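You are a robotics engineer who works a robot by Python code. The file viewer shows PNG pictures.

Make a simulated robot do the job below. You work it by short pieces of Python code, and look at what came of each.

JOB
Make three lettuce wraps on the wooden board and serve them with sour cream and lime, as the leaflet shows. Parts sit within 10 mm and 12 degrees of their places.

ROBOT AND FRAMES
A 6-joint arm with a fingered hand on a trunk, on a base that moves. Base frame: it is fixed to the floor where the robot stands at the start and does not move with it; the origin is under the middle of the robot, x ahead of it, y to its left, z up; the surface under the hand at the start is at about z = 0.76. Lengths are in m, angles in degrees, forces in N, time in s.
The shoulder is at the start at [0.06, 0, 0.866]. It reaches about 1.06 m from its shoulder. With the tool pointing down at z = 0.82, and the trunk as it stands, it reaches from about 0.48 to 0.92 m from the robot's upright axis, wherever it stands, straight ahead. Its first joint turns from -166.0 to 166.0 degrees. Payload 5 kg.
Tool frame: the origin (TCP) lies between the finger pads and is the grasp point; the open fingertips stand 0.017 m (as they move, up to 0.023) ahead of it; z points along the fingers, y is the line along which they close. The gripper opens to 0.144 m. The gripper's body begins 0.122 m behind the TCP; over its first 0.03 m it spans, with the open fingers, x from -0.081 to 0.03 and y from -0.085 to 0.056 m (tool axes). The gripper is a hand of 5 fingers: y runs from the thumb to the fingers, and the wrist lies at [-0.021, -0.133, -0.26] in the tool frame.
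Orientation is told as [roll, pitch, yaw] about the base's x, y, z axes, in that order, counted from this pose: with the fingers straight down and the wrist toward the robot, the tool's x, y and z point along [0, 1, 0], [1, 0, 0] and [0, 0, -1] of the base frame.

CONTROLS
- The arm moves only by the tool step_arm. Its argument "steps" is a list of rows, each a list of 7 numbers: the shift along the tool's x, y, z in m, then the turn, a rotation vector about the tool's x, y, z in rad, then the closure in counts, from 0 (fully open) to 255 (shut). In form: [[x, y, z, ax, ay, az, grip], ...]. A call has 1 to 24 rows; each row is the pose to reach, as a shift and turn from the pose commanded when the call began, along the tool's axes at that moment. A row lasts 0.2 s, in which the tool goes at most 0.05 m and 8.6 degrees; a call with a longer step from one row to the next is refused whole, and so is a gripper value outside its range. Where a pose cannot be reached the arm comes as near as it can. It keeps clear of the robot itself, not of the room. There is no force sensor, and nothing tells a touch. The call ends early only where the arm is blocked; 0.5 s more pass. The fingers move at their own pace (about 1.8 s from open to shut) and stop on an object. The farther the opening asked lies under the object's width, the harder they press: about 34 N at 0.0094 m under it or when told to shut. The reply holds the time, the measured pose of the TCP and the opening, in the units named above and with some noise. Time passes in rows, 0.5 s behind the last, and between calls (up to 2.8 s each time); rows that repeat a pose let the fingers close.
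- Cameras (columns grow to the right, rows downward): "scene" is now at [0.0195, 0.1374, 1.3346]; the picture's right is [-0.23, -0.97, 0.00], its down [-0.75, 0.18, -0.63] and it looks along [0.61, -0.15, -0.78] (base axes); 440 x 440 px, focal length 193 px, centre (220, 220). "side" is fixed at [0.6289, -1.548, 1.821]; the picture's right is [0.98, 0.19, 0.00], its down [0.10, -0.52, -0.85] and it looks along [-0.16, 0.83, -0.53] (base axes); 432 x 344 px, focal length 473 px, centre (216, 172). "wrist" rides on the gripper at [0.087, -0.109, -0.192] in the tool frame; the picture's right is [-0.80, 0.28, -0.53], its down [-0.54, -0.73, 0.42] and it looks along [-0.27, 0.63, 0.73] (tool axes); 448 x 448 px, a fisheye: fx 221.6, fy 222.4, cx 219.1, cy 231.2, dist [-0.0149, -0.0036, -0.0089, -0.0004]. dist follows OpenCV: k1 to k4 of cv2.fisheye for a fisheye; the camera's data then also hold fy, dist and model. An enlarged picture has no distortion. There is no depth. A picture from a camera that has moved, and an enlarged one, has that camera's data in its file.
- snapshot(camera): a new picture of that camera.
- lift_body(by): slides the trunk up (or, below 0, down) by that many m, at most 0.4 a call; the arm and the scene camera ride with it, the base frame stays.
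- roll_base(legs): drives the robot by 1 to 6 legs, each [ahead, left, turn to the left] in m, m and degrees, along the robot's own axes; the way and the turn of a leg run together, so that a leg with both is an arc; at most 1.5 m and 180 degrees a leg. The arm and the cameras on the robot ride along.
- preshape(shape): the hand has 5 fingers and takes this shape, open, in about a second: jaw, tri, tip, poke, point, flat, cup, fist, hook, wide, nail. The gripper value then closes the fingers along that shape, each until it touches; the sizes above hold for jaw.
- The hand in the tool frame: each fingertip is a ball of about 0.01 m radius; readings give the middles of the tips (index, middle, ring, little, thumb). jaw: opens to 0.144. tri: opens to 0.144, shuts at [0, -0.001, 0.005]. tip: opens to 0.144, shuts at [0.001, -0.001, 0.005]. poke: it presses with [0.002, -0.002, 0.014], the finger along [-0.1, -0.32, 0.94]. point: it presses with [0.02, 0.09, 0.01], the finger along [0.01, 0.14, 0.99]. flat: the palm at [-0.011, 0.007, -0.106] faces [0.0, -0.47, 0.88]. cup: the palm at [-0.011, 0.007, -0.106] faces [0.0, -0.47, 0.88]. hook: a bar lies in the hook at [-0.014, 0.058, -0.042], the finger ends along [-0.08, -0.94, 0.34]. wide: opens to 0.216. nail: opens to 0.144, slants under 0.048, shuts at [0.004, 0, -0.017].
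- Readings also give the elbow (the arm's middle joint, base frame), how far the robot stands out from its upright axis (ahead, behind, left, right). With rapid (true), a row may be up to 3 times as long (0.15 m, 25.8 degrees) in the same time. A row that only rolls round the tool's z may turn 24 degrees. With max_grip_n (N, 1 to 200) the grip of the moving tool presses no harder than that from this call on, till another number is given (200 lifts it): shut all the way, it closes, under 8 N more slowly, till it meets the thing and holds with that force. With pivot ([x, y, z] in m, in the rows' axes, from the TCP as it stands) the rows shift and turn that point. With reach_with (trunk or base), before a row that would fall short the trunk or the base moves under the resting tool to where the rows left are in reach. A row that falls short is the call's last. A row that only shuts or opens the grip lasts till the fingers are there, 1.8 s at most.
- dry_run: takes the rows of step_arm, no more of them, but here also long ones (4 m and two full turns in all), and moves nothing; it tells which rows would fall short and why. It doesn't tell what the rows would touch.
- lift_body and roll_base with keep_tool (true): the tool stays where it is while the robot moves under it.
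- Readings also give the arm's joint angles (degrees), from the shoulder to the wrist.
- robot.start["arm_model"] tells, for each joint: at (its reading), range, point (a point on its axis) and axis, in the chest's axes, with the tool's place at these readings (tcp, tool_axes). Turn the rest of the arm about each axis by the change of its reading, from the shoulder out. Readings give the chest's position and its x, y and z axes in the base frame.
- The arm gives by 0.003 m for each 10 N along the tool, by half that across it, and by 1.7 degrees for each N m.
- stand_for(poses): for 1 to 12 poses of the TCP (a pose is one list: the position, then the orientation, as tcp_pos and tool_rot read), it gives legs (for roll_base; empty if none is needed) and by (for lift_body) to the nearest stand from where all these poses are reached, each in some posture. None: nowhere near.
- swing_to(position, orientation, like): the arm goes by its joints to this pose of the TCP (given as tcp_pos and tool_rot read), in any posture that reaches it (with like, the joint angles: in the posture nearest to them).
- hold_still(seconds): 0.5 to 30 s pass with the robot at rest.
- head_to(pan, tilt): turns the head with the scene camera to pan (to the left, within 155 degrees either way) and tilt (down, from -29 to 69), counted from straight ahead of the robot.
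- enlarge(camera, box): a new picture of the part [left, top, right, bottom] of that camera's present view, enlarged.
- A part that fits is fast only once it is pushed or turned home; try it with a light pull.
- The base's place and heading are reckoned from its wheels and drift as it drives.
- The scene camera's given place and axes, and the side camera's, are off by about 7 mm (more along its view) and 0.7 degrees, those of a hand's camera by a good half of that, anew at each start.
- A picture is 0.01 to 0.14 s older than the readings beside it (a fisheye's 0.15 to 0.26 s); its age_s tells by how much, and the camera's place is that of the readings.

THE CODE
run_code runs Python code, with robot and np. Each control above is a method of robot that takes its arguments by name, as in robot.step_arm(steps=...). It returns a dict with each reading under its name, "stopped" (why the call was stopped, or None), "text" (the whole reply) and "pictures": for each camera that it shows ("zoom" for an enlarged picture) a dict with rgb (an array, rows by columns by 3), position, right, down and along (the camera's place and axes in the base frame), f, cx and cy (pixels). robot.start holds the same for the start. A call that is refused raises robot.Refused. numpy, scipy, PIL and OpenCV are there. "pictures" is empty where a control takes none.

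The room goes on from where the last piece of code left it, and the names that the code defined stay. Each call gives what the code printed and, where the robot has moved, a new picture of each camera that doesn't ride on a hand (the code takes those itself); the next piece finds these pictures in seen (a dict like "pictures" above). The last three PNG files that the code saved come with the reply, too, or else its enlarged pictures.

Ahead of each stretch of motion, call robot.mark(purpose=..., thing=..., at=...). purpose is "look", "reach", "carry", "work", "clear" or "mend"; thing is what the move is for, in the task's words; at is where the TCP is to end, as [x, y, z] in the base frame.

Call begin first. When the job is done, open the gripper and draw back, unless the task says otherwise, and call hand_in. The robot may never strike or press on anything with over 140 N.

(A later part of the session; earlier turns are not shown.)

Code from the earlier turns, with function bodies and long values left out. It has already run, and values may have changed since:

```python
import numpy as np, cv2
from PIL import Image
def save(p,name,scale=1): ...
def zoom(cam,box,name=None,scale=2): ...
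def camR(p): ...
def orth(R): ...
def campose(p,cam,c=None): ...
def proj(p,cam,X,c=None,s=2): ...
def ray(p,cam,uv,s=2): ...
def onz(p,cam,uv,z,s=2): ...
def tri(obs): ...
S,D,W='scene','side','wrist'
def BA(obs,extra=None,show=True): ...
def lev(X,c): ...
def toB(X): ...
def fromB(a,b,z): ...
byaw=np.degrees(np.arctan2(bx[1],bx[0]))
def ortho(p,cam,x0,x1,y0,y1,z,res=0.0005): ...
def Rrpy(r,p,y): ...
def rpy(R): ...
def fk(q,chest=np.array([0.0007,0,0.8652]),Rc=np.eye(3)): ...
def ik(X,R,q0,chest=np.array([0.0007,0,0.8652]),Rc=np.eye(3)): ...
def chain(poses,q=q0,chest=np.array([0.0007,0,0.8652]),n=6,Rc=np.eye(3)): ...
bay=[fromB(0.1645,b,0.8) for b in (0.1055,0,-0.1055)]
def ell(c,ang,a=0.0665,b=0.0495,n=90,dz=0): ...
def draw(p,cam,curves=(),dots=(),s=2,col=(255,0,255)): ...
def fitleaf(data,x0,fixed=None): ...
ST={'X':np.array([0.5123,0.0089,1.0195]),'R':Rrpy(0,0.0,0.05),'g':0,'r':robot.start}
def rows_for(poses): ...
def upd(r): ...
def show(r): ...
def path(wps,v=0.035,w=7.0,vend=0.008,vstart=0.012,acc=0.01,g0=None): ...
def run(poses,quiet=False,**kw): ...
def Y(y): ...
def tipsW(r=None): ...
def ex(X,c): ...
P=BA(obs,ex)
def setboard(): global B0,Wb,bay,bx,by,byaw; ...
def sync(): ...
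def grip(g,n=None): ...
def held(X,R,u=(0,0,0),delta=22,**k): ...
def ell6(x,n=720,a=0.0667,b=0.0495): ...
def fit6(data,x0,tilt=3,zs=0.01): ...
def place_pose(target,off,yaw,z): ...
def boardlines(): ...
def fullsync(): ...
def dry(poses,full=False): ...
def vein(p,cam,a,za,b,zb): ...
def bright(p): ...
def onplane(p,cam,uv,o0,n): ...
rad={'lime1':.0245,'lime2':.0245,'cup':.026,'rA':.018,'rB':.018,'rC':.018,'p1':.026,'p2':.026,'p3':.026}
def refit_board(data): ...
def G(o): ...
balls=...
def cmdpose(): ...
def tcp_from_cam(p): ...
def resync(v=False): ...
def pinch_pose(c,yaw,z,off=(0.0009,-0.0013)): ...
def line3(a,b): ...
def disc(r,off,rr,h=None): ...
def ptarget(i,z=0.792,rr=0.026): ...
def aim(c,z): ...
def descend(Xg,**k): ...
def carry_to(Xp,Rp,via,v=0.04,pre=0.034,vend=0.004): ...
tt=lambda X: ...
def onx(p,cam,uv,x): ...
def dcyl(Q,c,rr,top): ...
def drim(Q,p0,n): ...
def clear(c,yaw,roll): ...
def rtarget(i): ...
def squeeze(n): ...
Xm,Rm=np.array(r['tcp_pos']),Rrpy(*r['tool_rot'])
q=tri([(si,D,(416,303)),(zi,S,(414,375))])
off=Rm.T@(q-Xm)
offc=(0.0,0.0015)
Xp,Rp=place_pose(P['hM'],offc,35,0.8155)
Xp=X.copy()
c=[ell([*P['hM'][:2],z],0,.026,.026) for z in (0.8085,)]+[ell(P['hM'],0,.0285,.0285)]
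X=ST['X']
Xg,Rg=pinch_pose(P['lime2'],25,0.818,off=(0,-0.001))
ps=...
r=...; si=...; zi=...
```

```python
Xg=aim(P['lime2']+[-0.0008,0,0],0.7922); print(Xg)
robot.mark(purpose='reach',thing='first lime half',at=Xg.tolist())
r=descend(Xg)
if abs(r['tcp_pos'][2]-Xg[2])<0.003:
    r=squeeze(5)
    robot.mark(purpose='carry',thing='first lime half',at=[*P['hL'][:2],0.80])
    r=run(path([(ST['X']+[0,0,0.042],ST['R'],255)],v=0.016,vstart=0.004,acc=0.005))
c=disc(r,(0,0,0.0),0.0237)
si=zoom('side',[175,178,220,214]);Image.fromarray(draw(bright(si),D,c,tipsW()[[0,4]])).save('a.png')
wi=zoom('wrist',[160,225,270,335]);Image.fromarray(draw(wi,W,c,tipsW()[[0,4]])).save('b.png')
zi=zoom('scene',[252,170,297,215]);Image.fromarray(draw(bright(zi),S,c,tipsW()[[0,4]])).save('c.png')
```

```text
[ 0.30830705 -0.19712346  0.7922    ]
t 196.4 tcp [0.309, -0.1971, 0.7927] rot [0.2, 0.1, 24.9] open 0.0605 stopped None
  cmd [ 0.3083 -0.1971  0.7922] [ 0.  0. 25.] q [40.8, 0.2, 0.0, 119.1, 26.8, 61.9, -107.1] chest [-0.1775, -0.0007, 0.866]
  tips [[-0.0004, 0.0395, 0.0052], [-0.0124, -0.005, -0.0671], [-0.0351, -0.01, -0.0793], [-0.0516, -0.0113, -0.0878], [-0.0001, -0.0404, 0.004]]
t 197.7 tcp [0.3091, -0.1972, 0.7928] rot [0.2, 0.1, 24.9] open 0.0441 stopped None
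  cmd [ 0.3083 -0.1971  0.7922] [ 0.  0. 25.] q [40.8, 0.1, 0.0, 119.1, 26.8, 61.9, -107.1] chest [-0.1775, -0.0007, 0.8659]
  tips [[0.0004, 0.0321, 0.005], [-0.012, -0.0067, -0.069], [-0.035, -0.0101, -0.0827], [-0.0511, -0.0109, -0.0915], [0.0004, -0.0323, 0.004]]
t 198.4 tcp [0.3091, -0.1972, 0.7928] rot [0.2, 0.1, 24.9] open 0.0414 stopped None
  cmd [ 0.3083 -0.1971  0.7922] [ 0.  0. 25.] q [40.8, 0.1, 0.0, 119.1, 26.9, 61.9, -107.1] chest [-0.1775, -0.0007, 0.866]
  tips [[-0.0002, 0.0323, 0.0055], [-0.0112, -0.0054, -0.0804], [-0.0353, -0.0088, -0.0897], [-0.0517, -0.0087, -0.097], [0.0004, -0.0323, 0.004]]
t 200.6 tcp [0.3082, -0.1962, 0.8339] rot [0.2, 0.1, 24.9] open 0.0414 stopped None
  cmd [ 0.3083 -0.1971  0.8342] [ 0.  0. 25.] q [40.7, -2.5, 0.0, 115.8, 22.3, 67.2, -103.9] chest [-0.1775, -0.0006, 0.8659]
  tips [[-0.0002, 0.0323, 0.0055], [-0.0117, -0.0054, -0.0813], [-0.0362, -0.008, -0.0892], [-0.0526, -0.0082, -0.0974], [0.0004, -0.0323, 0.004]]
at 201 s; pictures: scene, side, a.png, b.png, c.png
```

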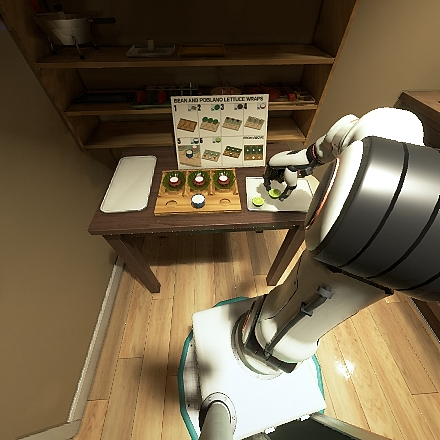

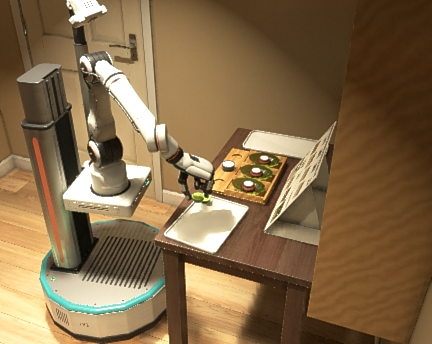

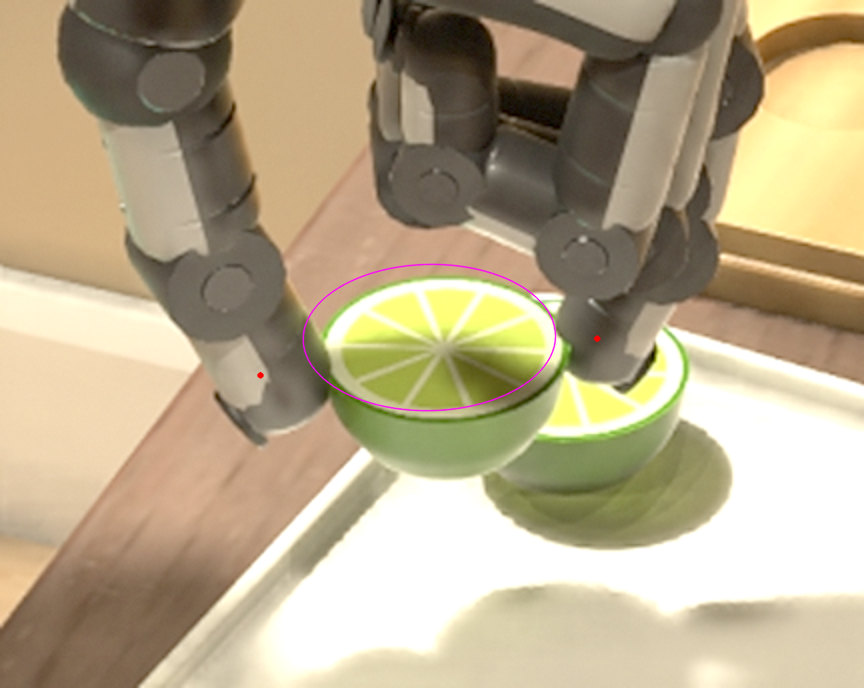

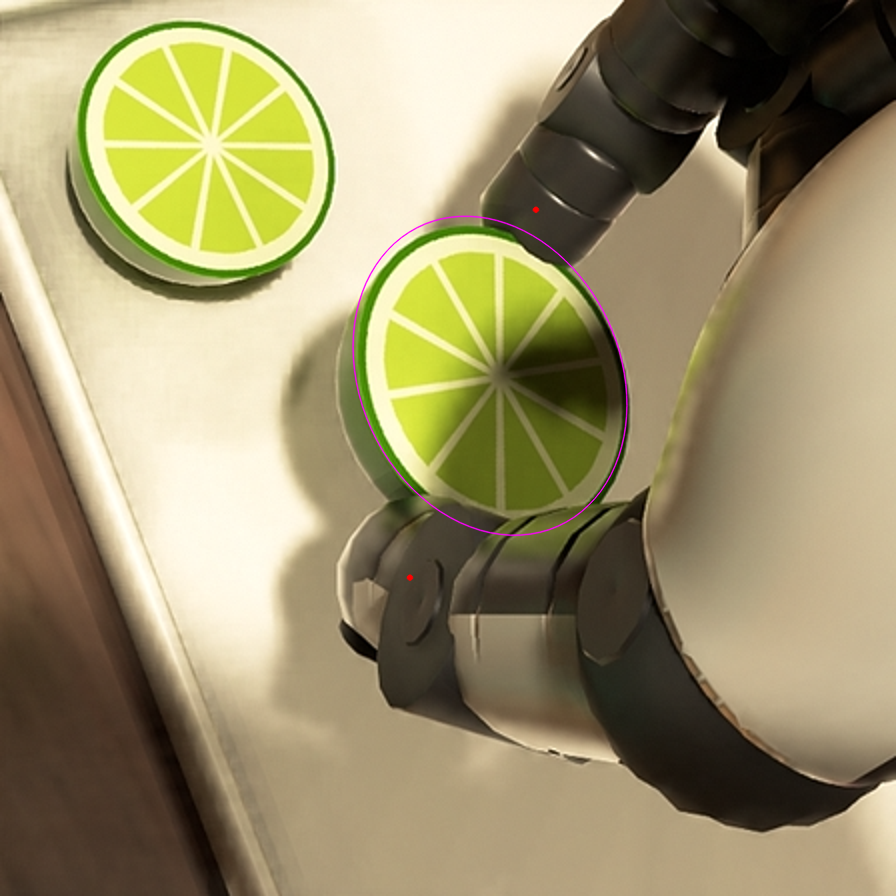

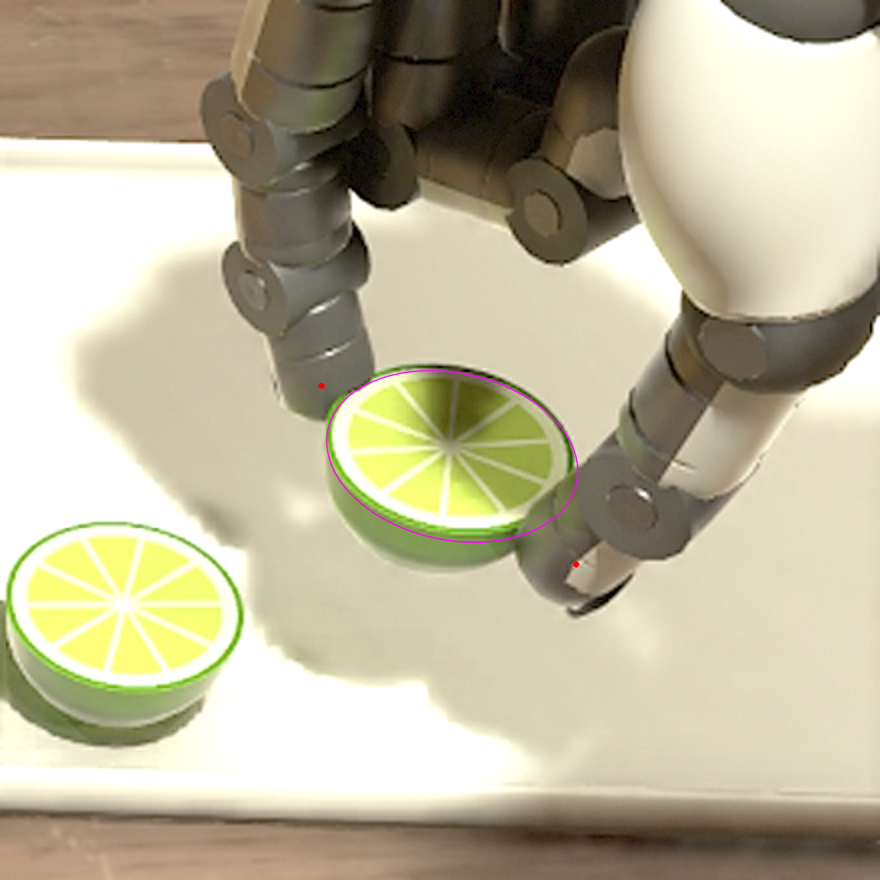

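```python
Xm,Rm=np.array(r['tcp_pos']),Rrpy(*r['tool_rot'])
q=tri([(si,D,(444,348)),(zi,S,(450,447)),(wi,W,(500,376))]); print((Rm.T@(q-Xm)).round(4))
Xp,Rp=place_pose(P['hL'],(-0.001,0.0012),22,0.8008)
robot.mark(purpose='carry',thing='first lime half',at=Xp.tolist())
ps=path([([0.345,-0.02,0.856],Y(24),255),(Xp+[-0.006,-0.04,0.052],Rp,255),(Xp+[0,0,0.02],Rp,255),(Xp,Rp,255)],v=0.038,vend=0.004,vstart=0.008,acc=0.008); print(len(ps))
def ltarget(k): return [ell([*P[k][:2],0.799],0,.0232,.0232),ell(P[k],0,.022,.022)]
if dry(ps):
    r=run(ps)
    c=ltarget('hL')
    si=zoom('side',[216,138,256,170]);Image.fromarray(draw(bright(si),D,c)).save('a.png')
    zi=zoom('scene',[153,180,189,216]);Image.fromarray(draw(bright(zi),S,c)).save('c.png')
```

```text
[-0.0022  0.0018  0.0016]
17
dry: every row is in reach
t 204.9 tcp [0.3913, 0.1929, 0.8009] rot [-0.2, 0.0, 22.1] open 0.0414 stopped None
  cmd [0.3914 0.1934 0.8008] [ 0.  0. 22.] q [-17.5, -1.1, 0.0, 119.3, -1.2, 29.0, -16.8] chest [-0.1775, 0.0003, 0.8665]
  tips [[-0.0002, 0.0323, 0.0055], [-0.013, -0.0037, -0.0809], [-0.0356, -0.007, -0.091], [-0.0526, -0.0082, -0.0974], [0.0004, -0.0323, 0.004]]
at 205 s; pictures: scene, side, a.png, c.png
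```

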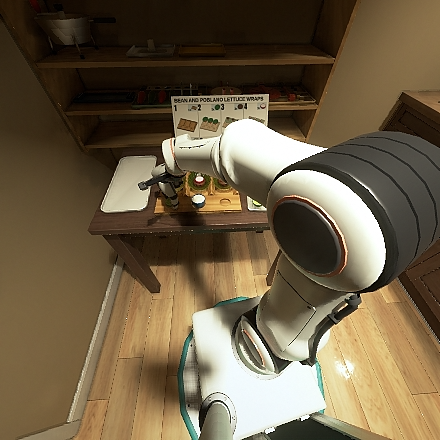

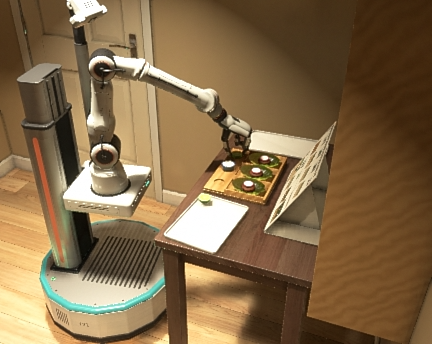

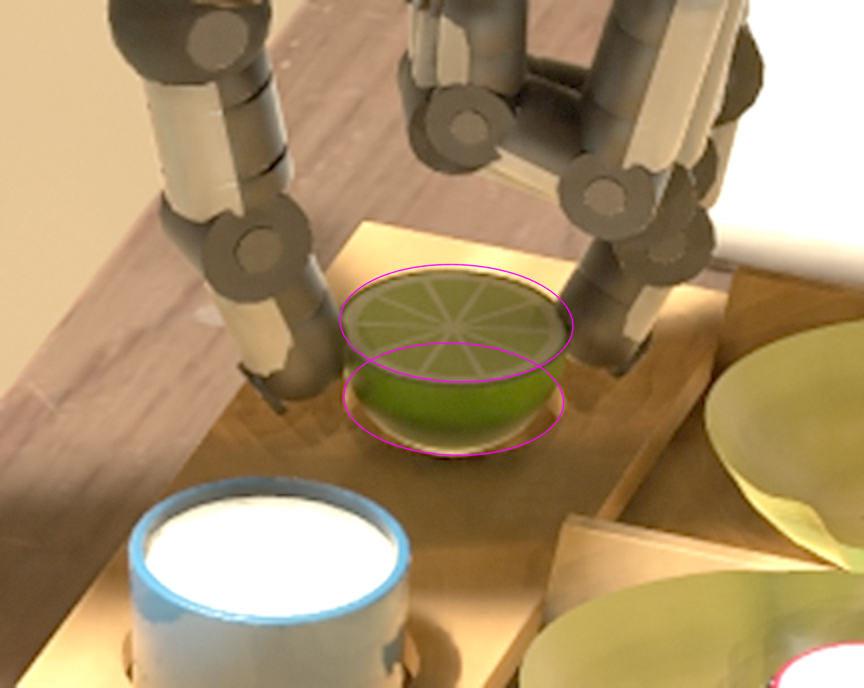

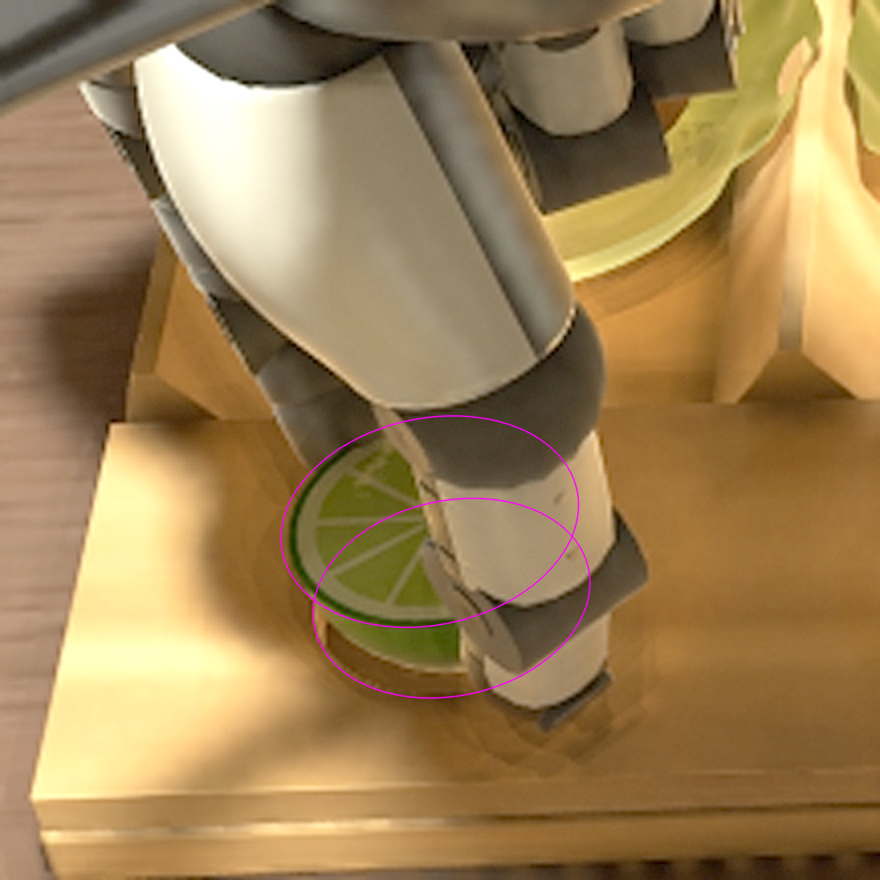

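```python
robot.mark(purpose='clear',thing='first lime half',at=(ST['X']+[0,0,0.04]).tolist())
r=grip(G(0.057)); X=ST['X']
Xg,Rg=pinch_pose(P['lime1']+[-0.0008,0,0],25,0.818,off=(0,-0.0005))
ps=path([(X+[0,0,0.034],ST['R'],G(0.058)),([0.36,0.04,0.852],Y(24),G(0.06)),(Xg+[0.002,0.008,0.016],Rg,G(0.06)),(Xg,Rg,G(0.06))],v=0.042,vstart=0.008); print(len(ps))
if dry(ps+[(Xg-[0,0,0.027],Rg,G(0.06))]):
    robot.mark(purpose='reach',thing='second lime half',at=[Xg[0],Xg[1],0.792])
    r=run(ps); resync(True)
    circ=[ell(P[k],0,rad[k],rad[k]) for k in ('lime1',)]
    wi=zoom('wrist',[135,215,295,385]);Image.fromarray(draw(wi,W,circ+balls(),tipsW()[[0,4]])).save('a.png')
    si=zoom('side',[180,140,265,215]);Image.fromarray(draw(bright(si),D,circ+c,tipsW()[[0,4]])).save('b.png')
    zi=zoom('scene',[152,150,242,220]);Image.fromarray(draw(bright(zi),S,c+boardlines())).save('c.png')
```

```text
t 206.4 tcp [0.3913, 0.1929, 0.801] rot [-0.2, 0.1, 22.1] open 0.0566 stopped None
  cmd [0.3914 0.1934 0.8008] [ 0.  0. 22.] q [-17.5, -1.1, 0.0, 119.3, -1.2, 29.1, -16.8] chest [-0.1775, 0.0004, 0.8665]
  tips [[-0.0002, 0.0395, 0.0062], [-0.012, -0.0047, -0.0675], [-0.0351, -0.0101, -0.0787], [-0.0523, -0.0107, -0.0902], [-0.0001, -0.0398, 0.004]]
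14
dry: every row is in reach
t 210.3 tcp [0.3249, -0.1415, 0.8181] rot [0.1, -0.1, 24.9] open 0.058 stopped None
  cmd [ 0.3224 -0.1426  0.818 ] [ 0.  0. 25.] q [33.4, -5.2, 0.0, 120.9, 25.5, 59.4, -97.4] chest [-0.1776, -0.0015, 0.866]
  tips [[-0.0003, 0.0395, 0.0062], [-0.0121, -0.0052, -0.0672], [-0.0351, -0.0101, -0.0787], [-0.0522, -0.0121, -0.088], [-0.0005, -0.0413, 0.0038]]
resync [0.0004 0.0005 0.    ] [ 0.  0. 25.]
at 210 s; pictures: scene, side, a.png, b.png, c.png
```

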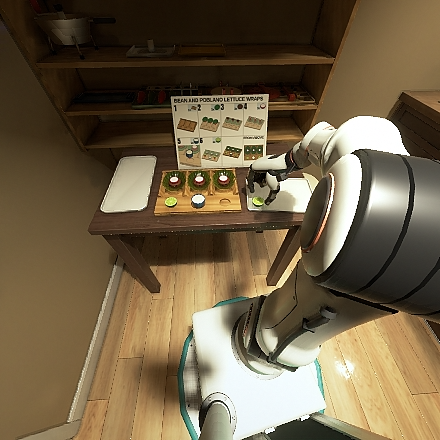

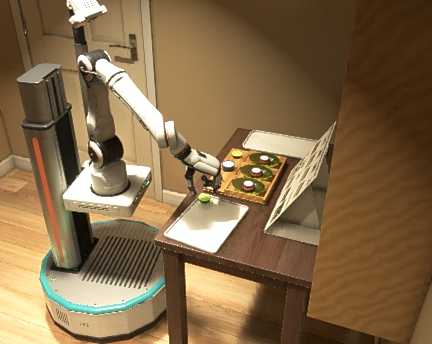

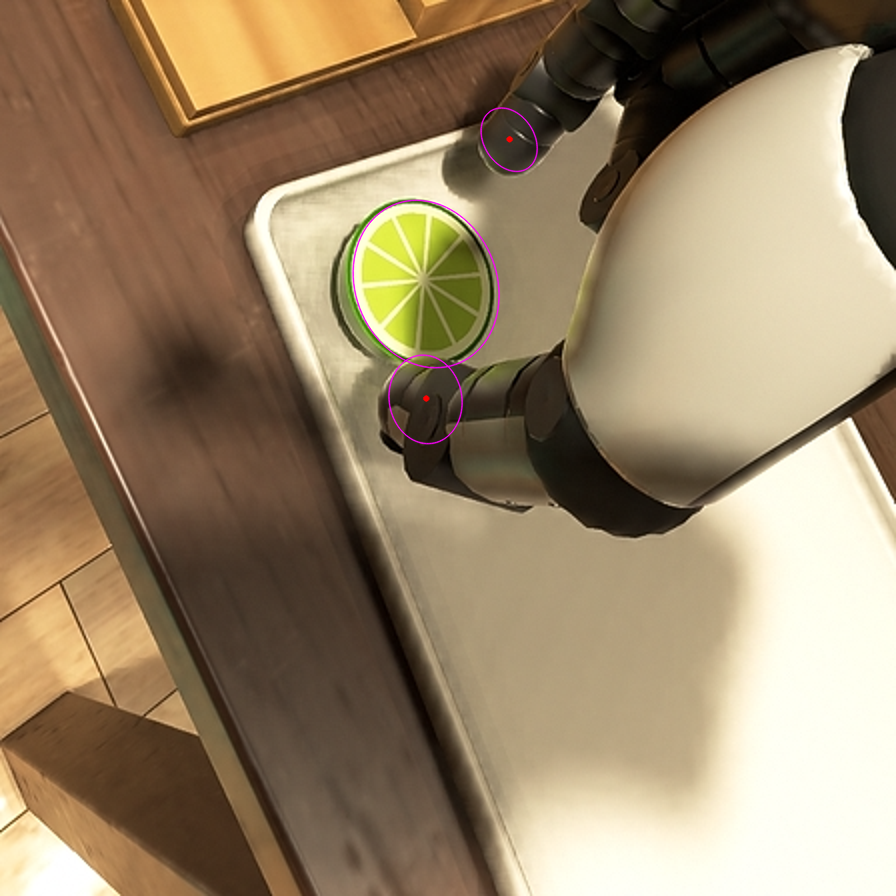

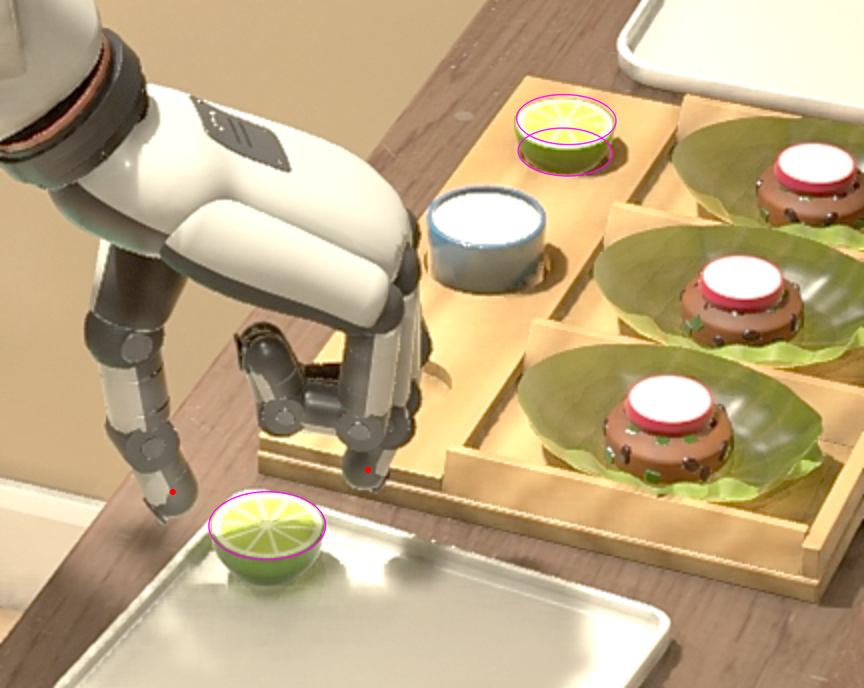

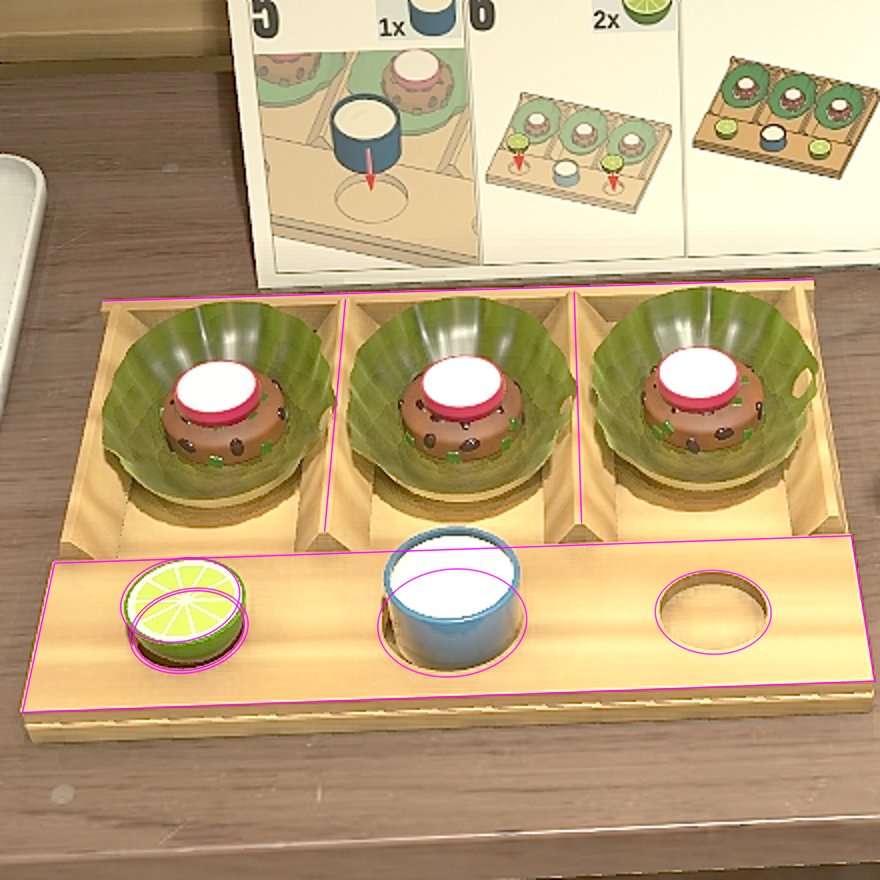

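```python
Xg=ST['X']+[-0.0005,0,0]; Xg[2]=0.7922
robot.mark(purpose='reach',thing='second lime half',at=Xg.tolist())
r=descend(Xg)
if abs(r['tcp_pos'][2]-Xg[2])<0.003:
    r=run([(ST['X'],ST['R'],255)]*6,max_grip_n=5)
    if 0.037<r['opening']<0.05:
        Xp,Rp=place_pose(P['hR'],(0,0.0008),22,0.8008); X=ST['X']
        robot.mark(purpose='carry',thing='second lime half',at=Xp.tolist())
        ps=path([(X+[0,0,0.028],ST['R'],255),((X+Xp)/2+[0,0,0.04],Y(23.5),255),(Xp+[0,0,0.022],Rp,255),(Xp,Rp,255)],v=0.026,vend=0.004,vstart=0.004,acc=0.006); print(len(ps))
        if dry(ps): r=run(ps)
c=ltarget('hR')
si=zoom('side',[198,163,238,195]);Image.fromarray(draw(bright(si),D,c)).save('a.png')
zi=zoom('scene',[207,179,243,215]);Image.fromarray(draw(bright(zi),S,c)).save('c.png')
```

```text
t 211.4 tcp [0.3218, -0.1426, 0.7912] rot [0.1, 0.0, 24.9] open 0.058 stopped None
  cmd [ 0.3223 -0.1422  0.7922] [ 0.  0. 25.] q [33.4, -3.6, 0.0, 123.2, 28.8, 56.0, -99.8] chest [-0.1776, -0.0016, 0.866]
  tips [[-0.0003, 0.0395, 0.0062], [-0.0121, -0.0052, -0.0672], [-0.0351, -0.0101, -0.0787], [-0.0522, -0.0121, -0.088], [-0.0005, -0.0413, 0.0038]]
t 213.4 tcp [0.322, -0.1426, 0.7917] rot [0.1, -0.1, 24.9] open 0.042 stopped None
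  cmd [ 0.3223 -0.1422  0.7922] [ 0.  0. 25.] q [33.4, -3.6, 0.0, 123.3, 28.8, 55.9, -99.8] chest [-0.1776, -0.0015, 0.866]
  tips [[-0.0004, 0.0326, 0.0063], [-0.0115, -0.0054, -0.0813], [-0.0363, -0.0076, -0.0906], [-0.0523, -0.0081, -0.0982], [0.0006, -0.0324, 0.0042]]
12
dry: every row is in reach
t 216.1 tcp [0.3521, -0.0147, 0.8001] rot [0.1, 0.3, 22.2] open 0.042 stopped None
  cmd [ 0.3531 -0.0151  0.8008] [ 0.  0. 22.] q [13.3, -8.6, 0.0, 126.9, 25.5, 41.9, -71.3] chest [-0.1776, -0.0013, 0.8659]
  tips [[0.0003, 0.0312, 0.0066], [-0.0116, -0.0042, -0.0811], [-0.0361, -0.0068, -0.0898], [-0.0523, -0.0081, -0.0982], [0.0006, -0.0324, 0.0042]]
at 216 s; pictures: scene, side, a.png, c.png
```

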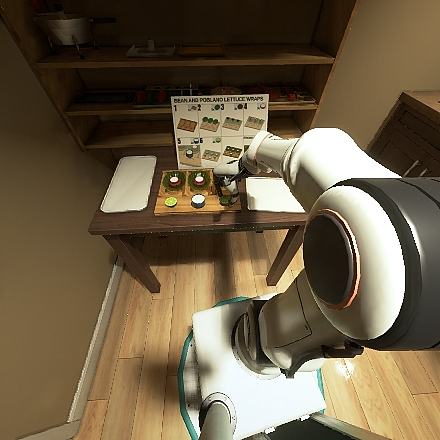

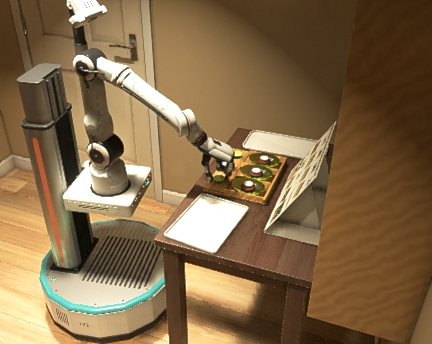

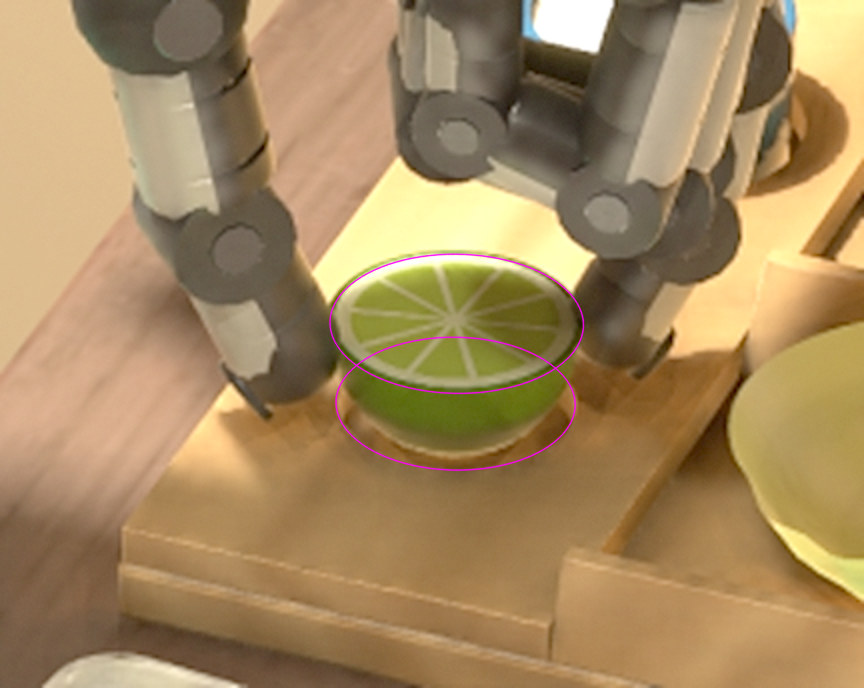

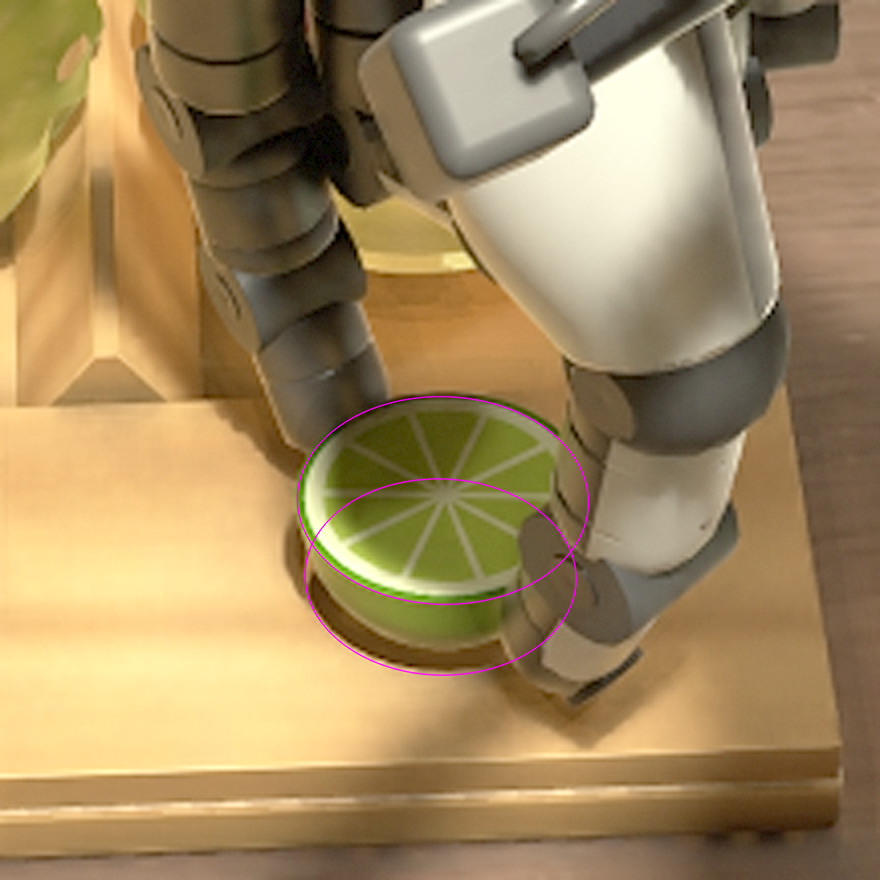

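```python
robot.mark(purpose='clear',thing='second lime half',at=[0.33,-0.19,0.93])
r=grip(G(0.057)); X=ST['X']
ps=path([(X+[0,0,0.04],ST['R'],G(0.06)),([0.33,-0.19,0.93],Y(22),0)],v=0.035,vstart=0.008); print(len(ps))
if dry(ps): r=run(ps)
zA=zoom('scene',[152,150,242,220]);Image.fromarray(draw(bright(zA),S,[])).save('a.png')
sA=zoom('side',[198,138,292,208]);Image.fromarray(draw(bright(sA),D,[])).save('b.png')
wA=zoom('wrist',[30,100,230,300]);Image.fromarray(draw(wA,W,[])).save('c.png')
```

```text
t 217.6 tcp [0.3525, -0.0154, 0.8003] rot [-0.1, 0.1, 22.3] open 0.057 stopped None
  cmd [ 0.3531 -0.0151  0.8008] [ 0.  0. 22.] q [13.3, -8.7, 0.0, 126.9, 25.5, 41.9, -71.4] chest [-0.1776, -0.0013, 0.866]
  tips [[0.0001, 0.0383, 0.0063], [-0.0121, -0.0061, -0.0681], [-0.0343, -0.0116, -0.0818], [-0.052, -0.0105, -0.0904], [-0.0001, -0.0399, 0.0038]]
11
dry: every row is in reach
t 220.3 tcp [0.3295, -0.1896, 0.9294] rot [0.1, 0.1, 22.2] open 0.1359 stopped None
  cmd [ 0.33 -0.19  0.93] [ 0.  0. 22.] q [38.0, -4.6, 0.0, 104.2, 13.8, 76.4, -92.7] chest [-0.1776, -0.0016, 0.866]
  tips [[0.0001, 0.0798, 0.0041], [-0.0122, -0.0047, -0.0672], [-0.0352, -0.0107, -0.0789], [-0.0514, -0.012, -0.0875], [-0.0012, -0.0809, 0.0027]]
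at 223 s; pictures: scene, side, a.png, b.png, c.png
```

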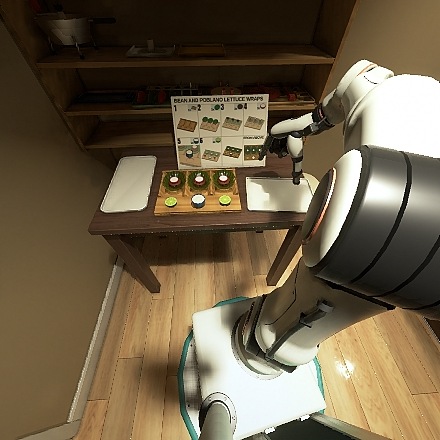

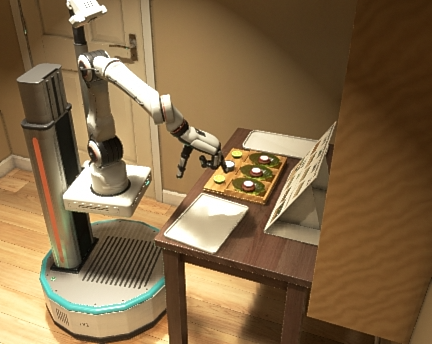

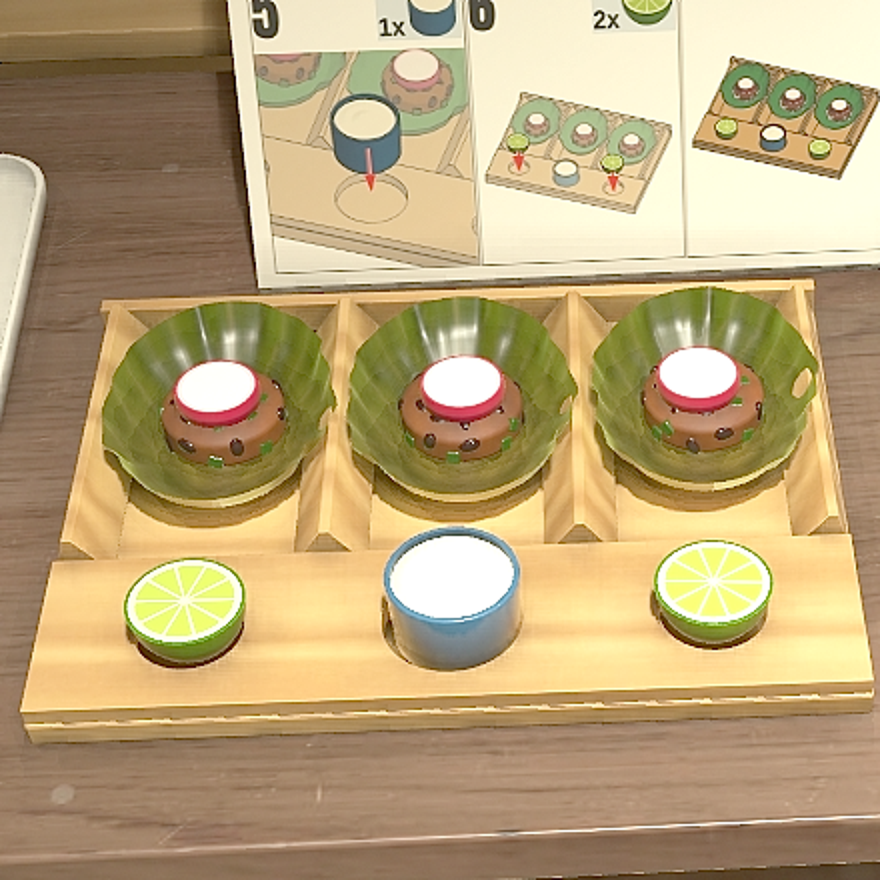

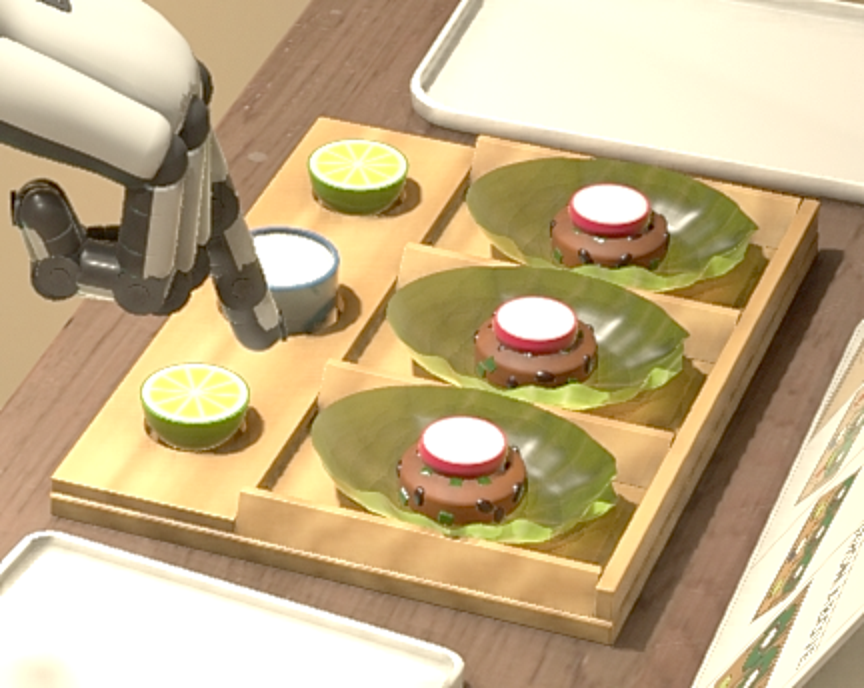

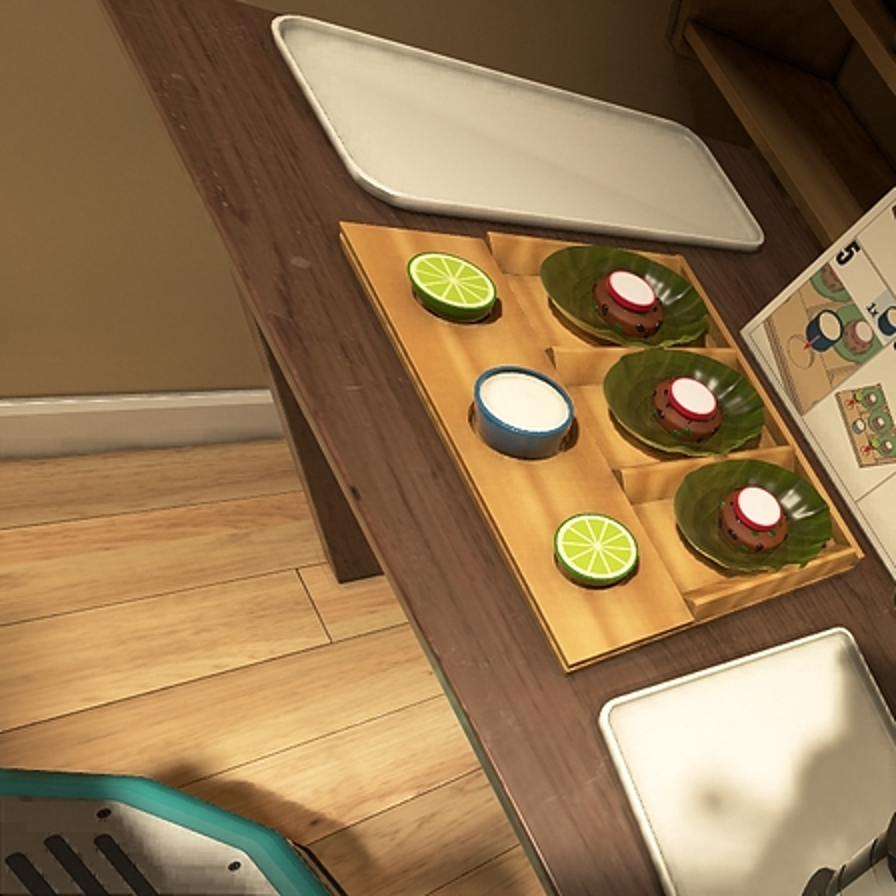

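```python
F={'limeL':([(zA,S,(185,600)),(sA,D,(358,164)),(wA,W,(452,279))],(0.0412,0.105)),
'cup':([(zA,S,(452,574)),(wA,W,(524,400))],(0.0412,0)),
'limeR':([(zA,S,(713,581)),(sA,D,(195,392)),(wA,W,(597,547))],(0.0412,-0.105)),
'radL':([(zA,S,(217,386)),(sA,D,(610,204)),(wA,W,(632,289))],(0.1645,0.105)),
'radM':([(zA,S,(462,381)),(sA,D,(536,318)),(wA,W,(694,396))],(0.1645,0)),
'radR':([(zA,S,(699,372)),(sA,D,(464,440)),(wA,W,(760,506))],(0.1645,-0.105))}
for k,(o,t) in F.items():
    b=toB(tri(o)); print(k,b.round(4),'off mm',((b[:2]-t)*1000).round(1))
for k,uv in (('bFL',(21,712)),('bFR',(874,682))): print(k,(onz(zA,S,uv,P[k][2])-P[k]).round(4))
lv={0:[(zA,S,[(235,302),(180,310),(135,345),(105,400),(104,450),(150,490),(205,500),(270,480),(310,445),(335,400),(322,345),(285,312)]),(sA,D,[(465,197),(490,168),(560,156),(640,163),(710,187),(755,225),(735,252),(690,272),(600,268),(520,248),(480,222)])],
1:[(zA,S,[(460,296),(410,305),(365,345),(348,400),(360,455),(410,485),(470,493),(530,475),(565,435),(577,395),(555,340),(515,306)]),(sA,D,[(387,308),(410,278),(480,265),(560,270),(640,293),(688,335),(675,368),(610,390),(520,392),(440,365),(402,340)])],
2:[(zA,S,[(710,287),(650,298),(610,335),(592,380),(605,440),(650,473),(710,484),(770,468),(805,420),(818,375),(790,325),(755,296)]),(sA,D,[(312,435),(335,400),(400,386),(480,391),(560,413),(615,462),(605,500),(550,522),(480,525),(380,497),(330,465)])]}
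for i in range(3):
    x=fit6(lv[i],[*bay[i][:2],0.799,byaw,0,0]); print('leaf',i,((toB(x[:3])[:2]-[0.1645,(0.105,0,-0.105)[i]])*1000).round(1),x[2].round(4),(x[3:]-[byaw,0,0]).round(1))
zB=zoom('scene',[208,160,242,194]);Image.fromarray(draw(bright(zB),S,[ell([*bay[2][:2],0.799],byaw),np.array([fromB(0.098,-0.105,0.799),fromB(0.231,-0.105,0.796)])])).save('a.png')
```

```text
limeL [0.0399 0.1046 0.7983] off mm [-1.3 -0.4]
cup [ 0.0386 -0.0024  0.8089] off mm [-2.6 -2.4]
limeR [ 0.0404 -0.1052  0.7978] off mm [-0.8 -0.2]
radL [0.1624 0.1027 0.8047] off mm [-2.1 -2.3]
radM [ 0.1609 -0.0034  0.8048] off mm [-3.6 -3.4]
radR [ 0.162  -0.1065  0.805 ] off mm [-2.5 -1.5]
bFL [0.0004 0.0003 0.    ]
bFR [-0.0001  0.0002  0.    ]
leaf 0 [-1.9 -2.2] 0.8003 [ 0.6 -0.4  0.3]
leaf 1 [-3.1 -2.6] 0.8001 [ 2.5  0.8 -0. ]
leaf 2 [-1.6 -3.3] 0.8 [-5.6 -1.  -0.2]
at 225 s; pictures: a.png
```

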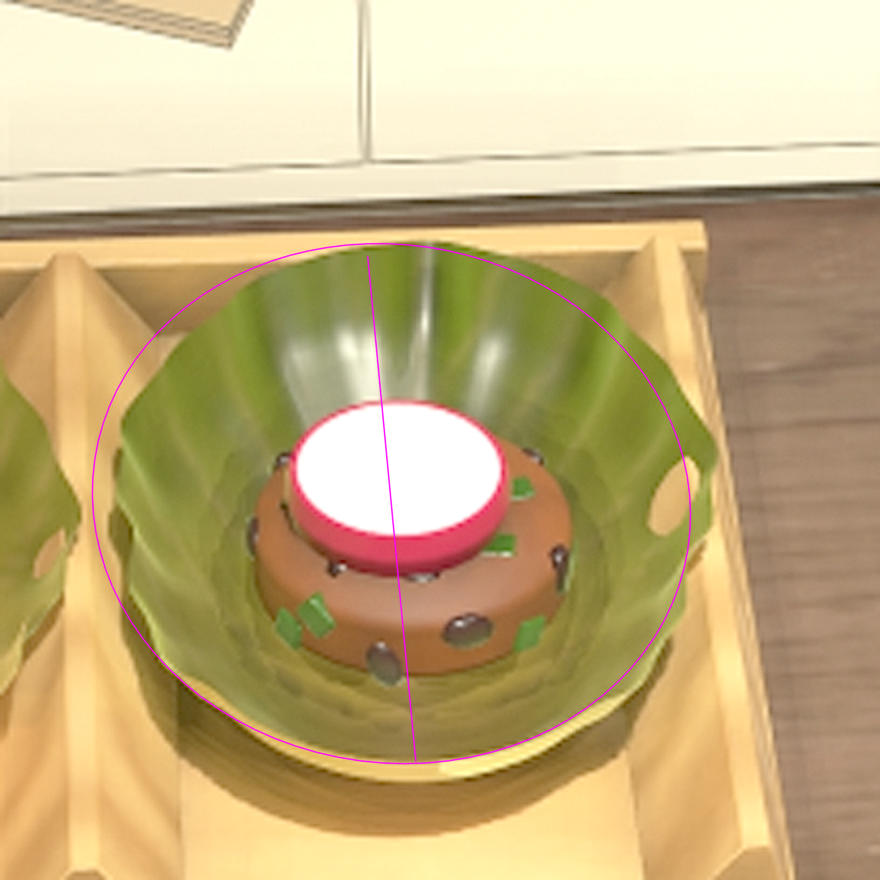

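Request:
hand_in()

```text
Handed in.
```

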